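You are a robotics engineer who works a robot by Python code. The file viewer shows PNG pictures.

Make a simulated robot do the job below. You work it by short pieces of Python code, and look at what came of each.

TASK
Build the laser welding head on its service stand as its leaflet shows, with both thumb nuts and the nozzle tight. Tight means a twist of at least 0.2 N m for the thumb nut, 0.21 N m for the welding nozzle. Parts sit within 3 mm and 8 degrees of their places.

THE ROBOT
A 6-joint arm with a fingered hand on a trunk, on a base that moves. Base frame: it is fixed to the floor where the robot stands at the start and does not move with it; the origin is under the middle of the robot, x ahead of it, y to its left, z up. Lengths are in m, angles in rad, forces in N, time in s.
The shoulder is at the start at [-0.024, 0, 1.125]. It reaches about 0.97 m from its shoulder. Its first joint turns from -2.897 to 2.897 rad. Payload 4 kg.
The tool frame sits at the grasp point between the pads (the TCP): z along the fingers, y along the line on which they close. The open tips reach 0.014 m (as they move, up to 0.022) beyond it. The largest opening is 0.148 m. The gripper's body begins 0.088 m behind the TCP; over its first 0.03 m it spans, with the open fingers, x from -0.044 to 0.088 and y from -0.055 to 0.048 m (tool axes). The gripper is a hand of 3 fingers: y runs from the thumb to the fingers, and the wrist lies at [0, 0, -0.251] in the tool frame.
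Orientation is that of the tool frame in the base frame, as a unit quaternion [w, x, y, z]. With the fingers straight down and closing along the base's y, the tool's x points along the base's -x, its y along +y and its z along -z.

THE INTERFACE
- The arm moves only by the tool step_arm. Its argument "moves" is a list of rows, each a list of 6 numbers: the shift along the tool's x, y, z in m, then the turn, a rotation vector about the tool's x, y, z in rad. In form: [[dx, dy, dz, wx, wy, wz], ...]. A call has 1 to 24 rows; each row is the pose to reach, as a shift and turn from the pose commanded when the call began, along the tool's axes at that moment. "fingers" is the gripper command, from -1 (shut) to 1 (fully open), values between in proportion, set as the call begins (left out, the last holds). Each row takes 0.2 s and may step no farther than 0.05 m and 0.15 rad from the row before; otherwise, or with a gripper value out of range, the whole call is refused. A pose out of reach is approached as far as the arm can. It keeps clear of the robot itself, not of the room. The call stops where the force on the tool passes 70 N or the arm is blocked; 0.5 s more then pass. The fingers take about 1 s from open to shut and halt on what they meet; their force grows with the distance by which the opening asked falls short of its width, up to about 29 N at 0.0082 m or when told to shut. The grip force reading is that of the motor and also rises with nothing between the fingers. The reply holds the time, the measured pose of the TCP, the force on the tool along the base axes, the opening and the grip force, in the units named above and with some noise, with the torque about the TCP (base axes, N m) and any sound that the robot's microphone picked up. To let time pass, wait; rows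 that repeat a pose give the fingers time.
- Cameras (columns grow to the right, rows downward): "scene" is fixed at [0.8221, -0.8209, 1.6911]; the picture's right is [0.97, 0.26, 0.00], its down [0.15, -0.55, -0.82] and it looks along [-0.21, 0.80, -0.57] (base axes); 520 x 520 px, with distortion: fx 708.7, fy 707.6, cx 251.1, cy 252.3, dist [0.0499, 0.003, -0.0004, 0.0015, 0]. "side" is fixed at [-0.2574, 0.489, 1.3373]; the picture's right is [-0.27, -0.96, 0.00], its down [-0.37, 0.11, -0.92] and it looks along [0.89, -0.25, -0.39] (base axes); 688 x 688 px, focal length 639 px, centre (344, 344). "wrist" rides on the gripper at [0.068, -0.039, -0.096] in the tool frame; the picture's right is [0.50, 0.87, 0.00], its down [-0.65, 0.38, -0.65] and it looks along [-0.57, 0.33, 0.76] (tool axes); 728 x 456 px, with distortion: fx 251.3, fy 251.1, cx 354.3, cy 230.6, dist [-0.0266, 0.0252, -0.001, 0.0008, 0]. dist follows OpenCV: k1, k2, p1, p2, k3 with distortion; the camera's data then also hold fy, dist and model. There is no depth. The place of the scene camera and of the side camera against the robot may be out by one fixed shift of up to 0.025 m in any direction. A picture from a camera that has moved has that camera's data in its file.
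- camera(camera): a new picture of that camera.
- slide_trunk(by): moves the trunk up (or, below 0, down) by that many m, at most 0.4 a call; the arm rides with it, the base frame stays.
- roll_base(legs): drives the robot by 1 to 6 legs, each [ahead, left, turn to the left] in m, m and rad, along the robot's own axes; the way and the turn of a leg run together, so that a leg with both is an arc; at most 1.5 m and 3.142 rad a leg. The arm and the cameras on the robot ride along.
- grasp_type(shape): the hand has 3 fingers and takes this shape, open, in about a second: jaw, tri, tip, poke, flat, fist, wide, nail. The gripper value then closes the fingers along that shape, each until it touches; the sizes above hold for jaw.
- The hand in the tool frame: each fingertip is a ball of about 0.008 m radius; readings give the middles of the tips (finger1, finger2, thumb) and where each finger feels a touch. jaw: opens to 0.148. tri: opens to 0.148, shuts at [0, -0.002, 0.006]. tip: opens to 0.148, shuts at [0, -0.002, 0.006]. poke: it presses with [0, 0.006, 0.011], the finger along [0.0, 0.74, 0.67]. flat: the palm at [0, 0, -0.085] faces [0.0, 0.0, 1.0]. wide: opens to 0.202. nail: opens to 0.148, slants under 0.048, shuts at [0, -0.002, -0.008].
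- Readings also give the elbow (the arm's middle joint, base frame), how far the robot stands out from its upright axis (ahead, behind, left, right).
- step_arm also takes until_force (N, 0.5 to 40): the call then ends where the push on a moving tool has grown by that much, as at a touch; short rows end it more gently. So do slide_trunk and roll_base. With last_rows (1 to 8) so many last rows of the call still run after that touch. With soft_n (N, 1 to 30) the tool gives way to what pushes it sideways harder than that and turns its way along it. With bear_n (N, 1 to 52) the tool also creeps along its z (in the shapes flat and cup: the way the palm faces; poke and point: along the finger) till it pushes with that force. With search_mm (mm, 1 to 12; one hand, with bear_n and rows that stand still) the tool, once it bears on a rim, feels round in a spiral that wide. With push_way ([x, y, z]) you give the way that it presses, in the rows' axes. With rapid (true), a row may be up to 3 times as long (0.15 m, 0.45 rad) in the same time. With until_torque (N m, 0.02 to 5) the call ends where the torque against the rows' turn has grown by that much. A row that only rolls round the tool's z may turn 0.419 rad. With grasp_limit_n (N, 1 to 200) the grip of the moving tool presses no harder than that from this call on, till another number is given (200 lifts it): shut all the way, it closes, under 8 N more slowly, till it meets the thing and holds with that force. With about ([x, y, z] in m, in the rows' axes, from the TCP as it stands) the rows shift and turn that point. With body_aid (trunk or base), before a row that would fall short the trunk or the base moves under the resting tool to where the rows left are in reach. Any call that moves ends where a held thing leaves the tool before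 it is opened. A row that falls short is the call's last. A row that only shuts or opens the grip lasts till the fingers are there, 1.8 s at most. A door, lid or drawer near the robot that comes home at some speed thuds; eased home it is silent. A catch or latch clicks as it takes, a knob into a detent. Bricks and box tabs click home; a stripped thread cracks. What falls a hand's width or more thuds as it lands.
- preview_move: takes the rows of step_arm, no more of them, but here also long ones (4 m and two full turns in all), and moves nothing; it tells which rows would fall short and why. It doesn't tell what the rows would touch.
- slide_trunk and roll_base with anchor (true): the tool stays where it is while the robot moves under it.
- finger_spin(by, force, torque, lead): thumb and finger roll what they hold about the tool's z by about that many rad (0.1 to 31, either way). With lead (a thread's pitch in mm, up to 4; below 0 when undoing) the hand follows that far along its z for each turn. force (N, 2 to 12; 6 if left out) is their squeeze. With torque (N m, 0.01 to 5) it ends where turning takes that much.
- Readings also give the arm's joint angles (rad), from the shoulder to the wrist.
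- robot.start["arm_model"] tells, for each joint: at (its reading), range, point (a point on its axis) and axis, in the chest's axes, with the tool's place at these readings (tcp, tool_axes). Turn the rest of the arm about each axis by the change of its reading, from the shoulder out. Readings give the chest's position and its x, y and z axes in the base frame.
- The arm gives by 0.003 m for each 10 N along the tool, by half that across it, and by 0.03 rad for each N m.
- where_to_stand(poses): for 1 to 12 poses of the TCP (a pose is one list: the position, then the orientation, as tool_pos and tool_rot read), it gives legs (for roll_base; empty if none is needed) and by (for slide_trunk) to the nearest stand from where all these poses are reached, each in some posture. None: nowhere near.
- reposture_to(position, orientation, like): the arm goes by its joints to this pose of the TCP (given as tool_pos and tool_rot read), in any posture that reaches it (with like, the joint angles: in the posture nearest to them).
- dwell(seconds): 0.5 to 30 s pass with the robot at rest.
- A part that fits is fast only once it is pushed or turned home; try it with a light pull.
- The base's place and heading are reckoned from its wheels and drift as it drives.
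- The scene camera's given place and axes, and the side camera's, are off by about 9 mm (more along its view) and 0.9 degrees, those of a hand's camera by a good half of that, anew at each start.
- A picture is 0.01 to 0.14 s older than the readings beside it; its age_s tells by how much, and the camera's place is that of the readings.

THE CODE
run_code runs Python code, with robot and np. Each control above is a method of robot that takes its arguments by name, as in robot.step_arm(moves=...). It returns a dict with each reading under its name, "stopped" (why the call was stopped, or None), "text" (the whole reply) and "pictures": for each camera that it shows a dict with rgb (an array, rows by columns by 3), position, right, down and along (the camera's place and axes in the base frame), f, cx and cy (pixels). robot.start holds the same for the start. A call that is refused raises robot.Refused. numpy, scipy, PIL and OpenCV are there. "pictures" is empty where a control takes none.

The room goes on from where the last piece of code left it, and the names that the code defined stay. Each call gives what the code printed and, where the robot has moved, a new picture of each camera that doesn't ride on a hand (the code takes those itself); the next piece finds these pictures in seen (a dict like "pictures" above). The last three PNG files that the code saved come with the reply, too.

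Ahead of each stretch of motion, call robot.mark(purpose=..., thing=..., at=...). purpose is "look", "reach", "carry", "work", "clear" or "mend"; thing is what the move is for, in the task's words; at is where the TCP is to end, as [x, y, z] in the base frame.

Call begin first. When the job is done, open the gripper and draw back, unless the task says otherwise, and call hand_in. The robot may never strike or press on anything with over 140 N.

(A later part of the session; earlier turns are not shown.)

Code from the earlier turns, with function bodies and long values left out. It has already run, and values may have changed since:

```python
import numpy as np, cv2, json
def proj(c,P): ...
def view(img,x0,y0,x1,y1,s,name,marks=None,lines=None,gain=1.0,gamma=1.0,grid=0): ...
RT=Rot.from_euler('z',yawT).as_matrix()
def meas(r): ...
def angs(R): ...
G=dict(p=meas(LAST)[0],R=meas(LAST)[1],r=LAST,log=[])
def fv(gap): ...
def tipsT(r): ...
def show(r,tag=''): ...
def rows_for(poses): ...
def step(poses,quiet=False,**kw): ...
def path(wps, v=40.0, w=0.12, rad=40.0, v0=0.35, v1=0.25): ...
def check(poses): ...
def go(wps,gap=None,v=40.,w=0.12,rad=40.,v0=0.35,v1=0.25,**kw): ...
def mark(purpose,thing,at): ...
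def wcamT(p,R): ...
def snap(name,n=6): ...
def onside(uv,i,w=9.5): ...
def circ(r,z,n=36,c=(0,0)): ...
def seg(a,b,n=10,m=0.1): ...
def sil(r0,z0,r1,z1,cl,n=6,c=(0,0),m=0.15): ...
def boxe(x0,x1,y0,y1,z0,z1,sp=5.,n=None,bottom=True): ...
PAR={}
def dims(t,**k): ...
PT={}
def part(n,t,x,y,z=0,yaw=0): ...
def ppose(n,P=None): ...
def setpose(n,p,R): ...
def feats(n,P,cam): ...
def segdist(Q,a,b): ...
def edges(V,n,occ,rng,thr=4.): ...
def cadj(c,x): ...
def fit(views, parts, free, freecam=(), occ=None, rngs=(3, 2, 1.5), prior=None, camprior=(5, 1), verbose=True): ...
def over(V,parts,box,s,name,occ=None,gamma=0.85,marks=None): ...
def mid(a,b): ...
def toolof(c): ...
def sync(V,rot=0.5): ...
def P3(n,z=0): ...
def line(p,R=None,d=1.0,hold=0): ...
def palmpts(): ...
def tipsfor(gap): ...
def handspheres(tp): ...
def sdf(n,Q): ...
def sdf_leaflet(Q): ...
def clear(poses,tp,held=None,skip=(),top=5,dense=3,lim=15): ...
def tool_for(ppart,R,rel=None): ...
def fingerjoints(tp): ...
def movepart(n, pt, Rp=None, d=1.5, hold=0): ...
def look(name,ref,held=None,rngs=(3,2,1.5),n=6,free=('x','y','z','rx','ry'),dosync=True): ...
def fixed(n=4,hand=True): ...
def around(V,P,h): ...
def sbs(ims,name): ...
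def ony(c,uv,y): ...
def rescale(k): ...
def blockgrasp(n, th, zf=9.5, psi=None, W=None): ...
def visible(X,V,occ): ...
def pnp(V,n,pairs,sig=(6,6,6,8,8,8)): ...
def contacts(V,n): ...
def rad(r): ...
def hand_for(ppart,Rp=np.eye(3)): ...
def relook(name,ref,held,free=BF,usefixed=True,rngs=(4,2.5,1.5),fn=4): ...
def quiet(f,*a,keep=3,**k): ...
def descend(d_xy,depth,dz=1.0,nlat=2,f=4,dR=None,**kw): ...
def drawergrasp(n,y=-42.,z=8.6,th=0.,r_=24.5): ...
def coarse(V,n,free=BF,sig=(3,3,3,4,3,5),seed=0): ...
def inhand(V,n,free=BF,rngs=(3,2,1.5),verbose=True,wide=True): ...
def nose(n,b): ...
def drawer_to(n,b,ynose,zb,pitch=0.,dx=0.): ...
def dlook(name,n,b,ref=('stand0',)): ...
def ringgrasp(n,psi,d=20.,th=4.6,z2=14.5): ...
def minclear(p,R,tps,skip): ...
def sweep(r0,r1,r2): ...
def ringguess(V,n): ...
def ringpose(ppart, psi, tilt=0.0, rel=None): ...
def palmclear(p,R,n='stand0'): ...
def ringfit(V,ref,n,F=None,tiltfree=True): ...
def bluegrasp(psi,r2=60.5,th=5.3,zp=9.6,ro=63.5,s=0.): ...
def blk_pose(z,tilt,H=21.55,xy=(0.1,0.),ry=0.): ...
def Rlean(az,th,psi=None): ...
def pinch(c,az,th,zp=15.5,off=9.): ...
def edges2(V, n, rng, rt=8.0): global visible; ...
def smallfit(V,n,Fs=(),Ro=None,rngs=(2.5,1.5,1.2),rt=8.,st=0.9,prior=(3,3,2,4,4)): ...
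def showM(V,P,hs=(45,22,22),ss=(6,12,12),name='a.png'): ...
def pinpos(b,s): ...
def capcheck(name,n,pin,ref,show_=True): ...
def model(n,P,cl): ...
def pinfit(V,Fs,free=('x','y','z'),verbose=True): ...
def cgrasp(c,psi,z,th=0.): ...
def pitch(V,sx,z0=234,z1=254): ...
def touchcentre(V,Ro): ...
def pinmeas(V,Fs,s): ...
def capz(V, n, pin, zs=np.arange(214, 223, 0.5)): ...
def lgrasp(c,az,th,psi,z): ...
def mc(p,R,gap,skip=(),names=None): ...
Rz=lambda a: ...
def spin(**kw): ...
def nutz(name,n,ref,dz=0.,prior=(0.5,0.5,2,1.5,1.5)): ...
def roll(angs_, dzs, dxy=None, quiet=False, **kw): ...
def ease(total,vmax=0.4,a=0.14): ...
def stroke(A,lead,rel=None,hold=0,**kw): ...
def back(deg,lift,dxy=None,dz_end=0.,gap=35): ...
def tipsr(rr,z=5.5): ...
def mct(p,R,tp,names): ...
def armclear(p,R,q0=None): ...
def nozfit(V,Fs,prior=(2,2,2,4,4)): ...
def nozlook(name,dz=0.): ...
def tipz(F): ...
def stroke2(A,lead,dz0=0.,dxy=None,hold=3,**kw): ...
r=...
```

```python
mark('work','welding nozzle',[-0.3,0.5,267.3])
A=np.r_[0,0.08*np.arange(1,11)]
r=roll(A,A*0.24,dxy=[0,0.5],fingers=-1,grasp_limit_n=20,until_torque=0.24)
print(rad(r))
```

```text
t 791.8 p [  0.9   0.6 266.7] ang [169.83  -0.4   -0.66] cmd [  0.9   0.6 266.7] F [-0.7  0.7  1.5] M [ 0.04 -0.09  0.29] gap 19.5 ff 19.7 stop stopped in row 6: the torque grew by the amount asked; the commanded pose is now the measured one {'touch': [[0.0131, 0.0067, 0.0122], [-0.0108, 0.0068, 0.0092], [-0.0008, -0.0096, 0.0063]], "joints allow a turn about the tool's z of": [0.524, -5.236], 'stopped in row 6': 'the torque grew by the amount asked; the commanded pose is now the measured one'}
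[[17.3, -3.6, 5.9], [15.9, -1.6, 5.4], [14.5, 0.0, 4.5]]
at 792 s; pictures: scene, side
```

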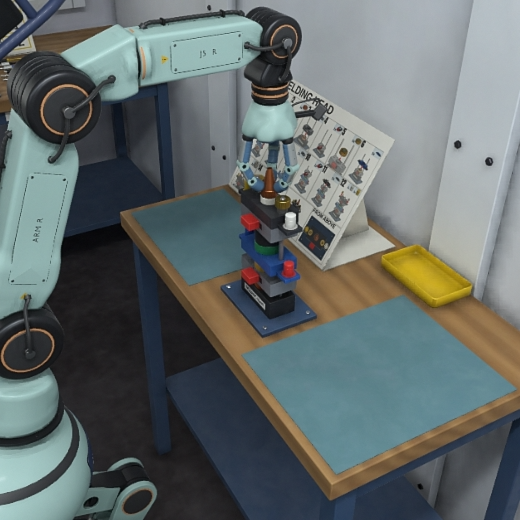

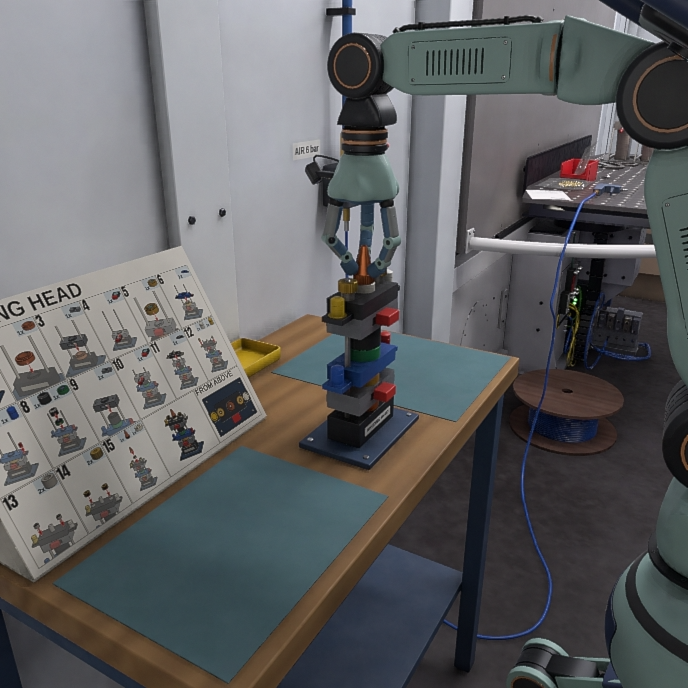

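```python
ms=[]
for i in range(5):
    rr=robot.camera(camera='wrist')
    if 'moment' in rr: ms.append(np.r_[np.array(rr['moment'])@RT,np.array(rr['force'])@RT])
print(np.round(ms,2))
V=nozlook('noz_s5',dz=-0.05)
print(P3('noz'), P3('wr'))
```

```text
[]
noz_s5 meas [  0.9   0.6 266.7] [169.83  -0.4   -0.66] from cam [ -0.   -0.1 266.3] [169.86  -0.38  -0.7 ] cmd [  0.9   0.6 266.7] [169.83  -0.4   -0.66]
n 375 med 0.44 
  cam 0 [-2.68  0.33  1.07  0.16  0.32  0.34] [0.34 0.2  0.29 0.04 0.07 0.06]
vision [ -2.1    1.01 267.58] [170.17  -0.5   -0.33] minus meas [-2.97  0.37  0.86] minus cmd [-2.97  0.37  0.86]
noz pts [41, 51, 33] [  0.52   0.13 241.69   1.78  -0.31] sd [0.21 0.2  0.14 0.33 0.32] rel [-2.59  0.65 25.9 ]
tilt in hand [-0.3  1.3]
tips in part [[12.6, 10.9, 19.8], [-3.7, -14.4, 20.8], [-13.6, 10.9, 21.1]] touch [[11.1, 7.2, 13.6], [-4.2, -11.2, 17.0], [-10.4, 7.1, 19.4]]
[  0.5224   0.1276 241.691 ] [ -0.5   0.  229.2]
at 792 s; pictures: a.png
```

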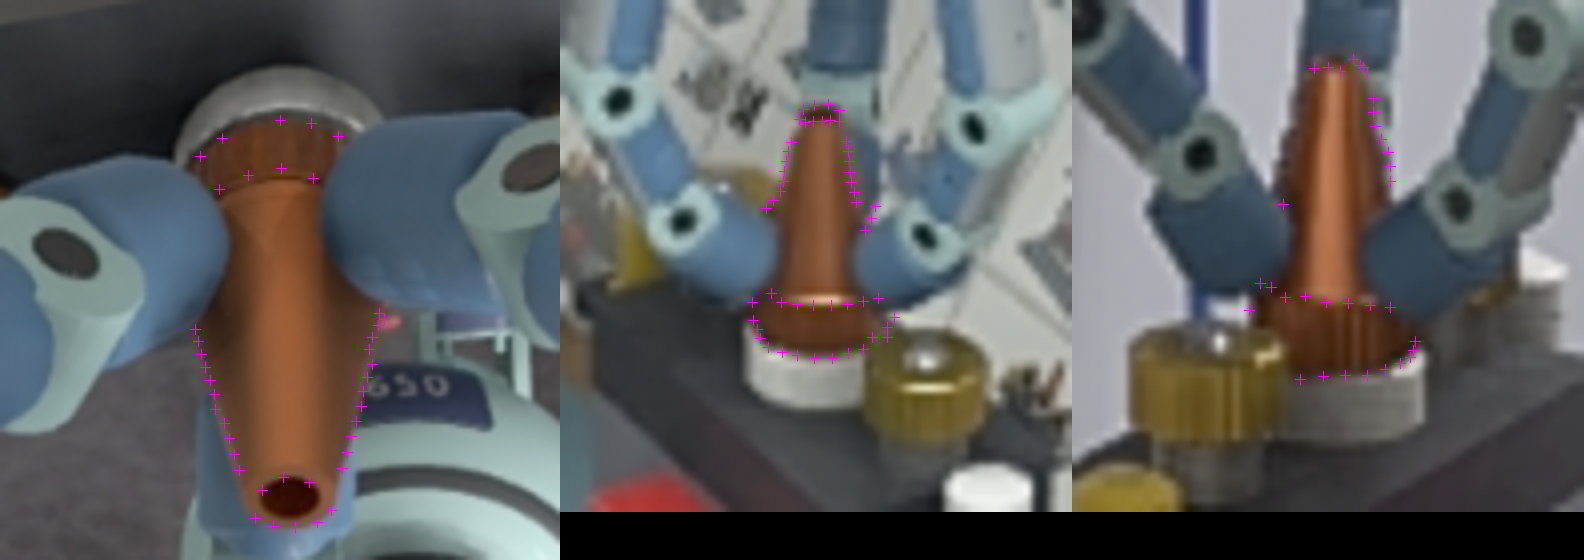

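```python
Fs=fixed(16)
ims=[view(W['img'],*around(W,[0,0,241],h),s,None,gamma=0.7) for W,h,s in zip([V]+Fs,(40,16,18),(7,17,15))]
sbs(ims,'a.png')
print(G['r']['text'][:400])
```

```text
t: 791.8
tool_pos: [0.567, 0.2317, 1.0903]
tool_rot: [0.003, 0.999, 0.036, 0.006]
force: [0.0, 1.0, 1.5]
moment: [-0.04, -0.09, 0.29]
finger_gap: 0.0195
finger_force: 19.7
shape: tip
fingertips: [[0.0168, 0.0056, 0.0059], [-0.013, 0.0093, 0.0054], [0.0, -0.0145, 0.0045]]
touch: [[0.0131, 0.0067, 0.0122], [-0.0108, 0.0068, 0.0092], [-0.0008, -0.0096, 0.0063]]
joint angles: [-0.082, -0.007, 0.0, 1.3
at 792 s; pictures: a.png
```

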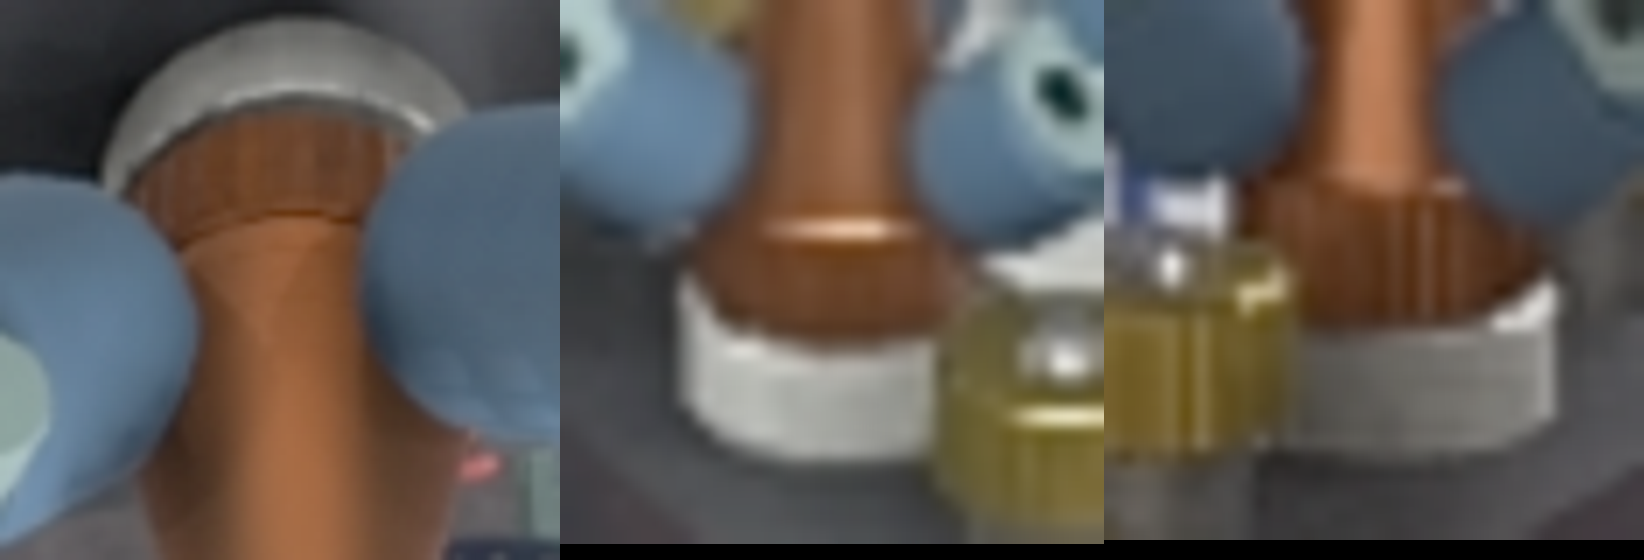

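```python
print(G['p'],angs(G['R']))
```

```text
[ -2.103    1.0115 267.58  ] [170.    -0.45  -0.5 ]
at 792 s; pictures: none, as the robot has not moved
```

```python
R0=G['R'].copy(); p0=G['p'].copy()
wps=[([-0.5,0.5,345],R0),([-0.5,-120,390],R0)]
poses=[(p0,R0),(p0,R0)]+path(wps,v=35.,rad=25.,v0=0.2)
print(np.round([p for p,R in poses],1))
print(check(poses))
print(clear(poses,40,top=8))
```

```text
[[  -2.1    1.   267.6]
 [  -2.1    1.   267.6]
 [  -2.     1.   274.2]
 [  -1.6    0.9  291.7]
 [  -1.     0.7  320.1]
 [  -0.6   -9.7  346. ]
 [  -0.5  -38.   359.4]
 [  -0.5  -69.   370.9]
 [  -0.5  -95.3  380.8]
 [  -0.5 -112.3  387.1]
 [  -0.5 -120.   390. ]]
{'n': 11, 'err': np.float64(0.0), 'margin': array([2.75, 1.2 , 1.1 , 2.83, 0.16, 0.66]), 'q6': np.float64(1.54), 'dq': np.float64(0.11), 'end': array([-0.11, -0.26,  1.33, -0.04,  1.85,  2.34])}
t0-nut1 3.7@0; t0-noz 5.3@0; t1-noz 6.3@0; d0-nut1 6.7@0; t2-nut2 8.5@0; t2-noz 9.2@0; d0-stand0 10.0@0; t0-stand0 11.2@0
at 792 s; pictures: none, as the robot has not moved
```

```python
mark('clear','welding nozzle',[-0.5,-120,390])
poses=[(p0,R0)]*3+path(wps,v=35.,rad=25.,v0=0.2)
r=step(poses,fingers=fv(38),grasp_limit_n=200)
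print(r['text'])
```

```text
t 795.3 p [  -0.6 -119.3  391.1] ang [169.25  -0.33  -0.34] cmd [  -0.5 -120.   390. ] F [-0.5  0.1  0.2] M [ 0.01 -0.01  0.01] gap 39.0 ff 0.0 stop None {"joints allow a turn about the tool's z of": [0.524, -5.236]}
t: 795.3
tool_pos: [0.4801, 0.149, 1.2147]
tool_rot: [0.001, 1.0, 0.031, 0.004]
force: [-0.3, 0.4, 0.2]
moment: [0.0, -0.01, 0.01]
finger_gap: 0.039
finger_force: 0.0
shape: tip
fingertips: [[0.0236, 0.0141, 0.0061], [-0.0242, 0.0134, 0.0061], [0.0002, -0.0271, 0.006]]
joint angles: [-0.112, -0.26, 0.0, 1.328, -0.033, 1.855, 2.349]
elbow: [0.2636, -0.0896, 1.3293]
joints allow a turn about the tool's z of: [0.524, -5.236]
trunk travel left (down, up): [-0.105, 0.212]
robot x, y, heading: [0.2701, -0.0781, 0.743]
stands out: [0.416, 0.318, 0.34, 0.26]
chest position: [0.222, -0.1202, 0.9611]
chest axes: [[0.7191, 0.6612, -0.2136], [-0.6769, 0.7361, 0.0], [0.1573, 0.1446, 0.9769]]
at 795 s; pictures: scene, side
```

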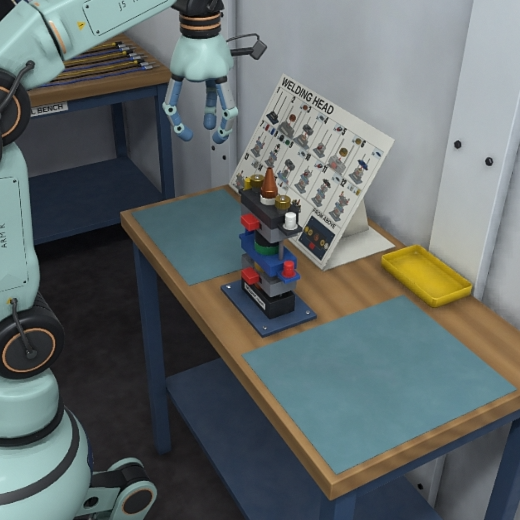

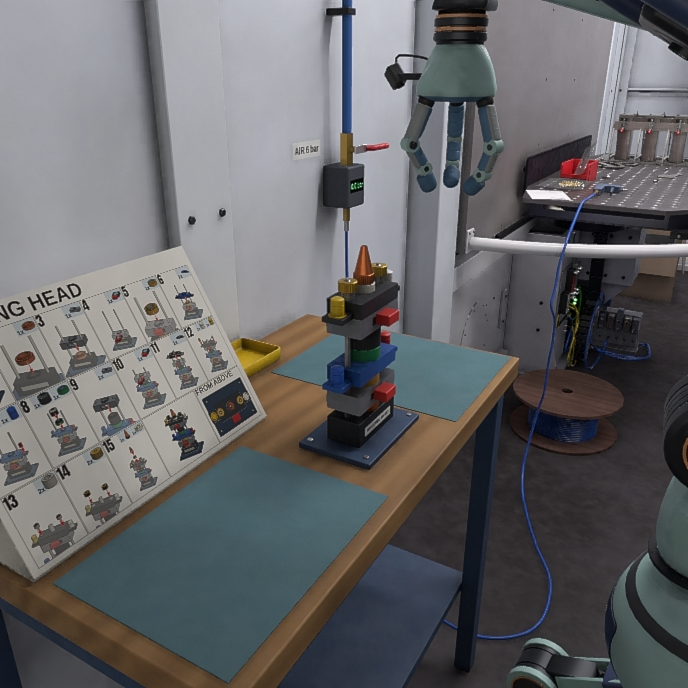

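```python
Fs=fixed(16,hand=False)
ims=[];ims2=[]
for W,s in zip(Fs,(5,4)):
    u,v=proj(W['cam'],np.array([0,0,140.])); box=(int(u-300/s),int(v-480/s),int(u+300/s),int(v+480/s))
    ims.append(view(W['img'],*box,s,None,gamma=0.75))
    ims2.append(over(W,[n for n in PT if np.linalg.norm(P3(n)[:2])<120],box,s,None,gamma=0.75))
ims.append(view(Fs[1]['img'],140,370,270,480,5,None,gamma=0.9))
sbs(ims,'a.png'); sbs(ims2,'b.png')
print([(n,P3(n).round(1).tolist()) for n in PT])
```

```text
[('stand0', [0.0, 0.0, -0.9]), ('cu', [0.5, -0.3, 48.4]), ('gold', [-0.3, 1.2, 90.4]), ('green', [-0.1, 1.5, 129.7]), ('black', [-1.2, 0.8, 147.9]), ('g1', [-0.8, 0.8, 179.7]), ('g2', [-0.3, 0.8, 62.0]), ('bl', [-0.9, -0.1, 108.0]), ('tp', [-0.6, -0.3, 207.4]), ('dr1', [0.4, 0.6, 71.7]), ('dr2', [-0.8, 0.5, 189.8]), ('bcap', [-71.9, 0.8, 116.5]), ('rcap', [72.2, -0.4, 116.4]), ('wcap', [72.2, 0.5, 216.4]), ('ycap', [-72.2, 0.0, 216.4]), ('bush1', [43.4, -0.3, 229.4]), ('bush2', [-44.2, 0.0, 229.4]), ('nut1', [44.0, 0.3, 241.6]), ('nut2', [-44.2, 0.0, 241.3]), ('wr', [-0.5, 0.0, 229.2]), ('noz', [0.5, 0.1, 241.7])]
at 795 s; pictures: a.png, b.png
```

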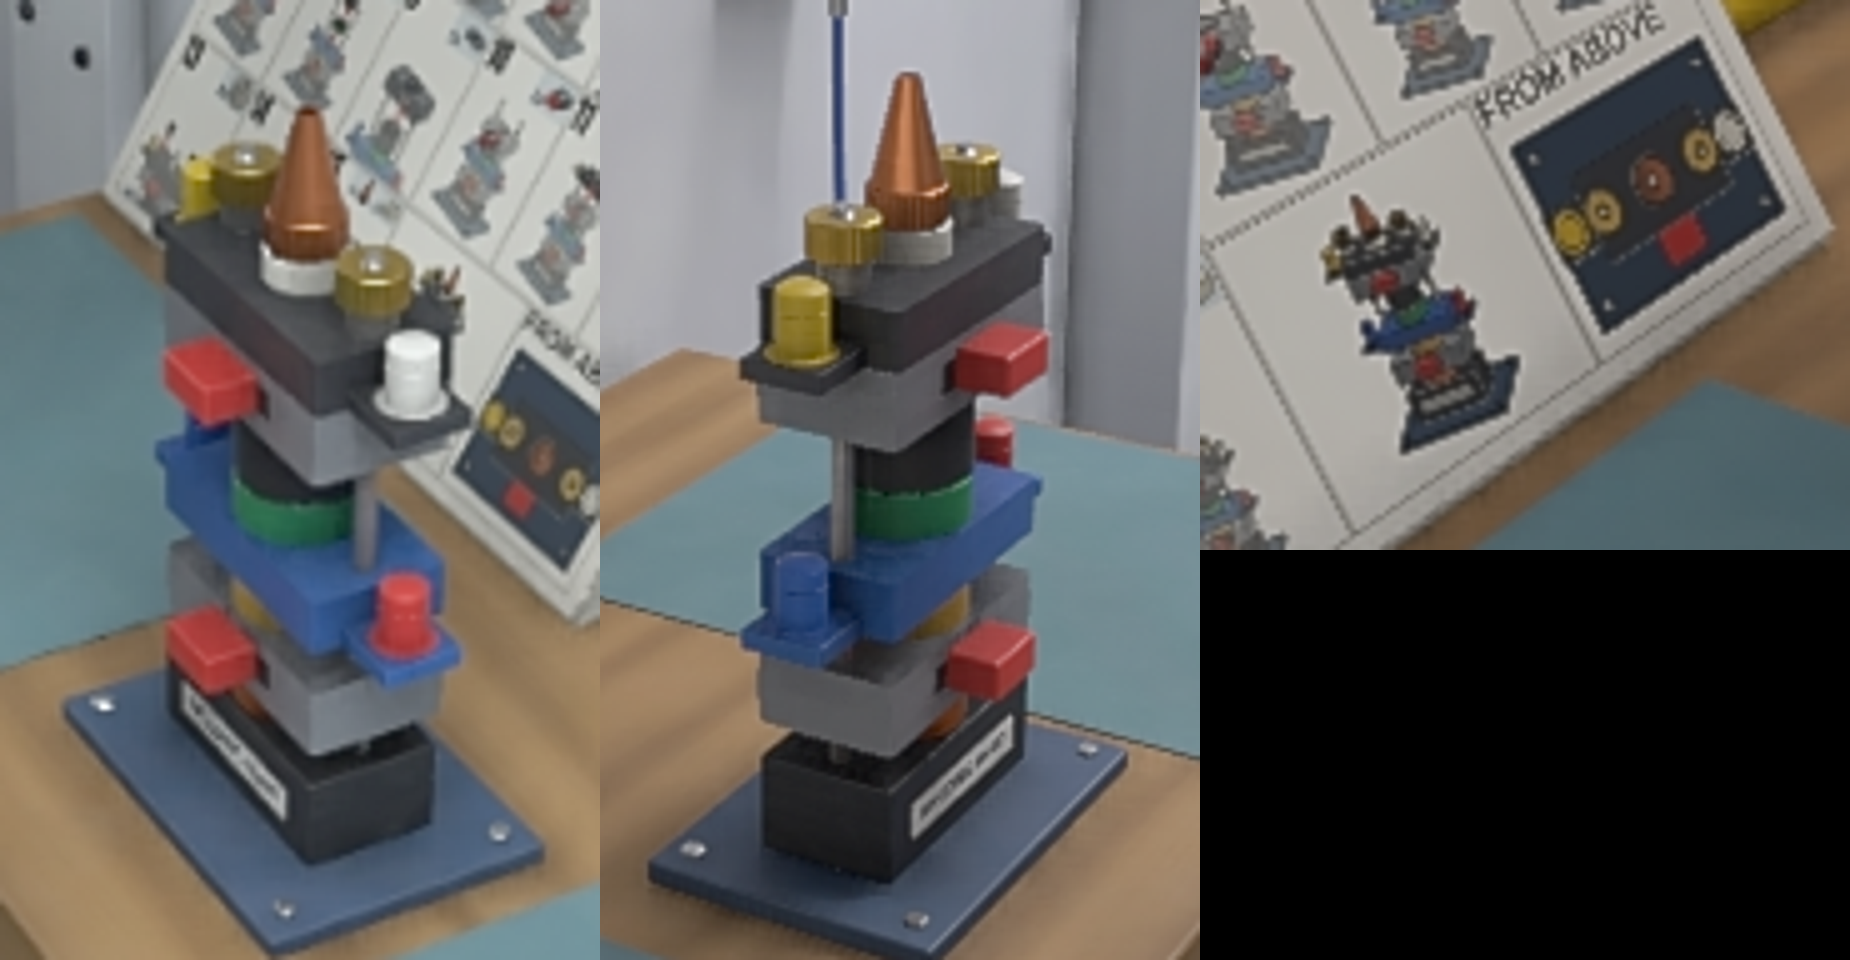

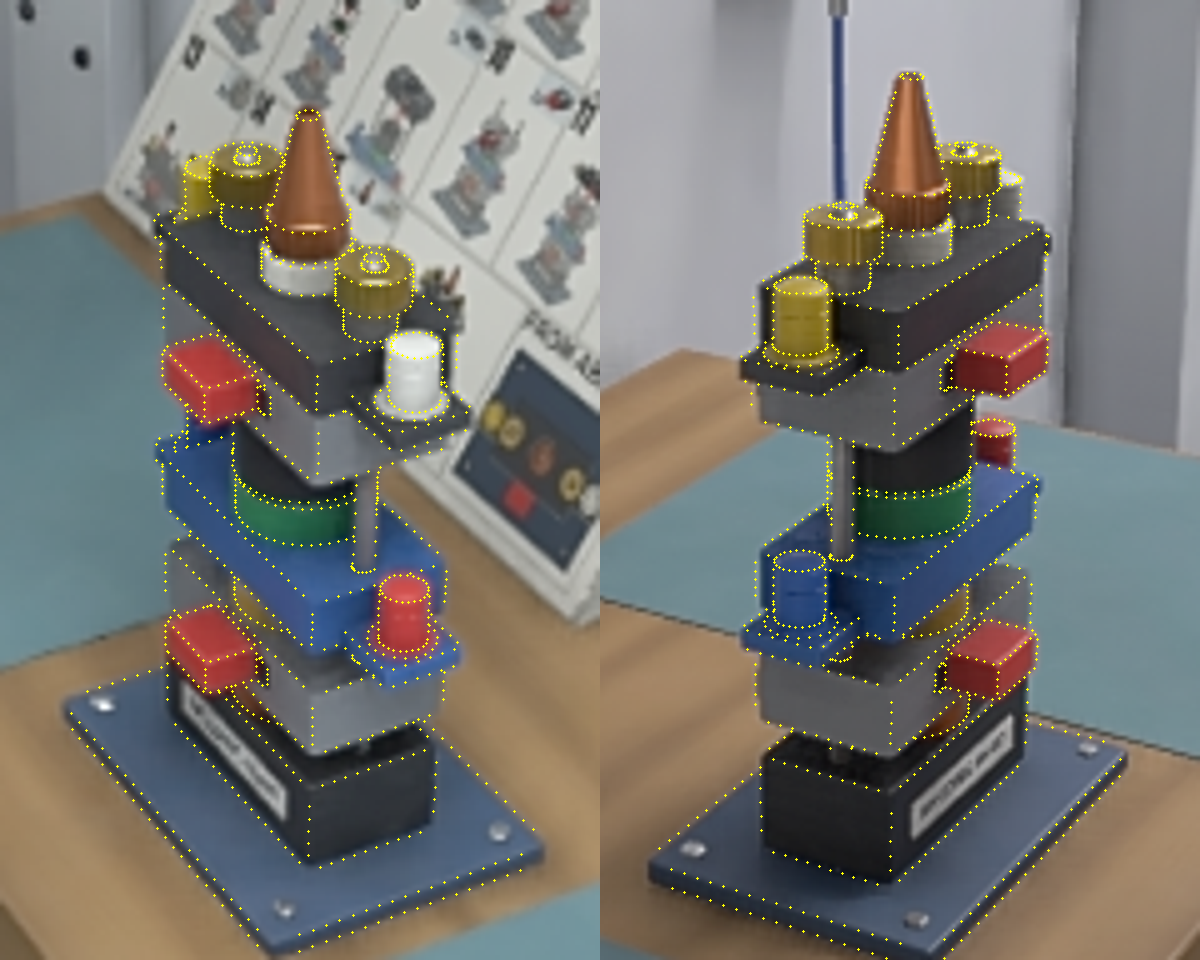

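Request:
hand_in()

```text
Handed in.
```

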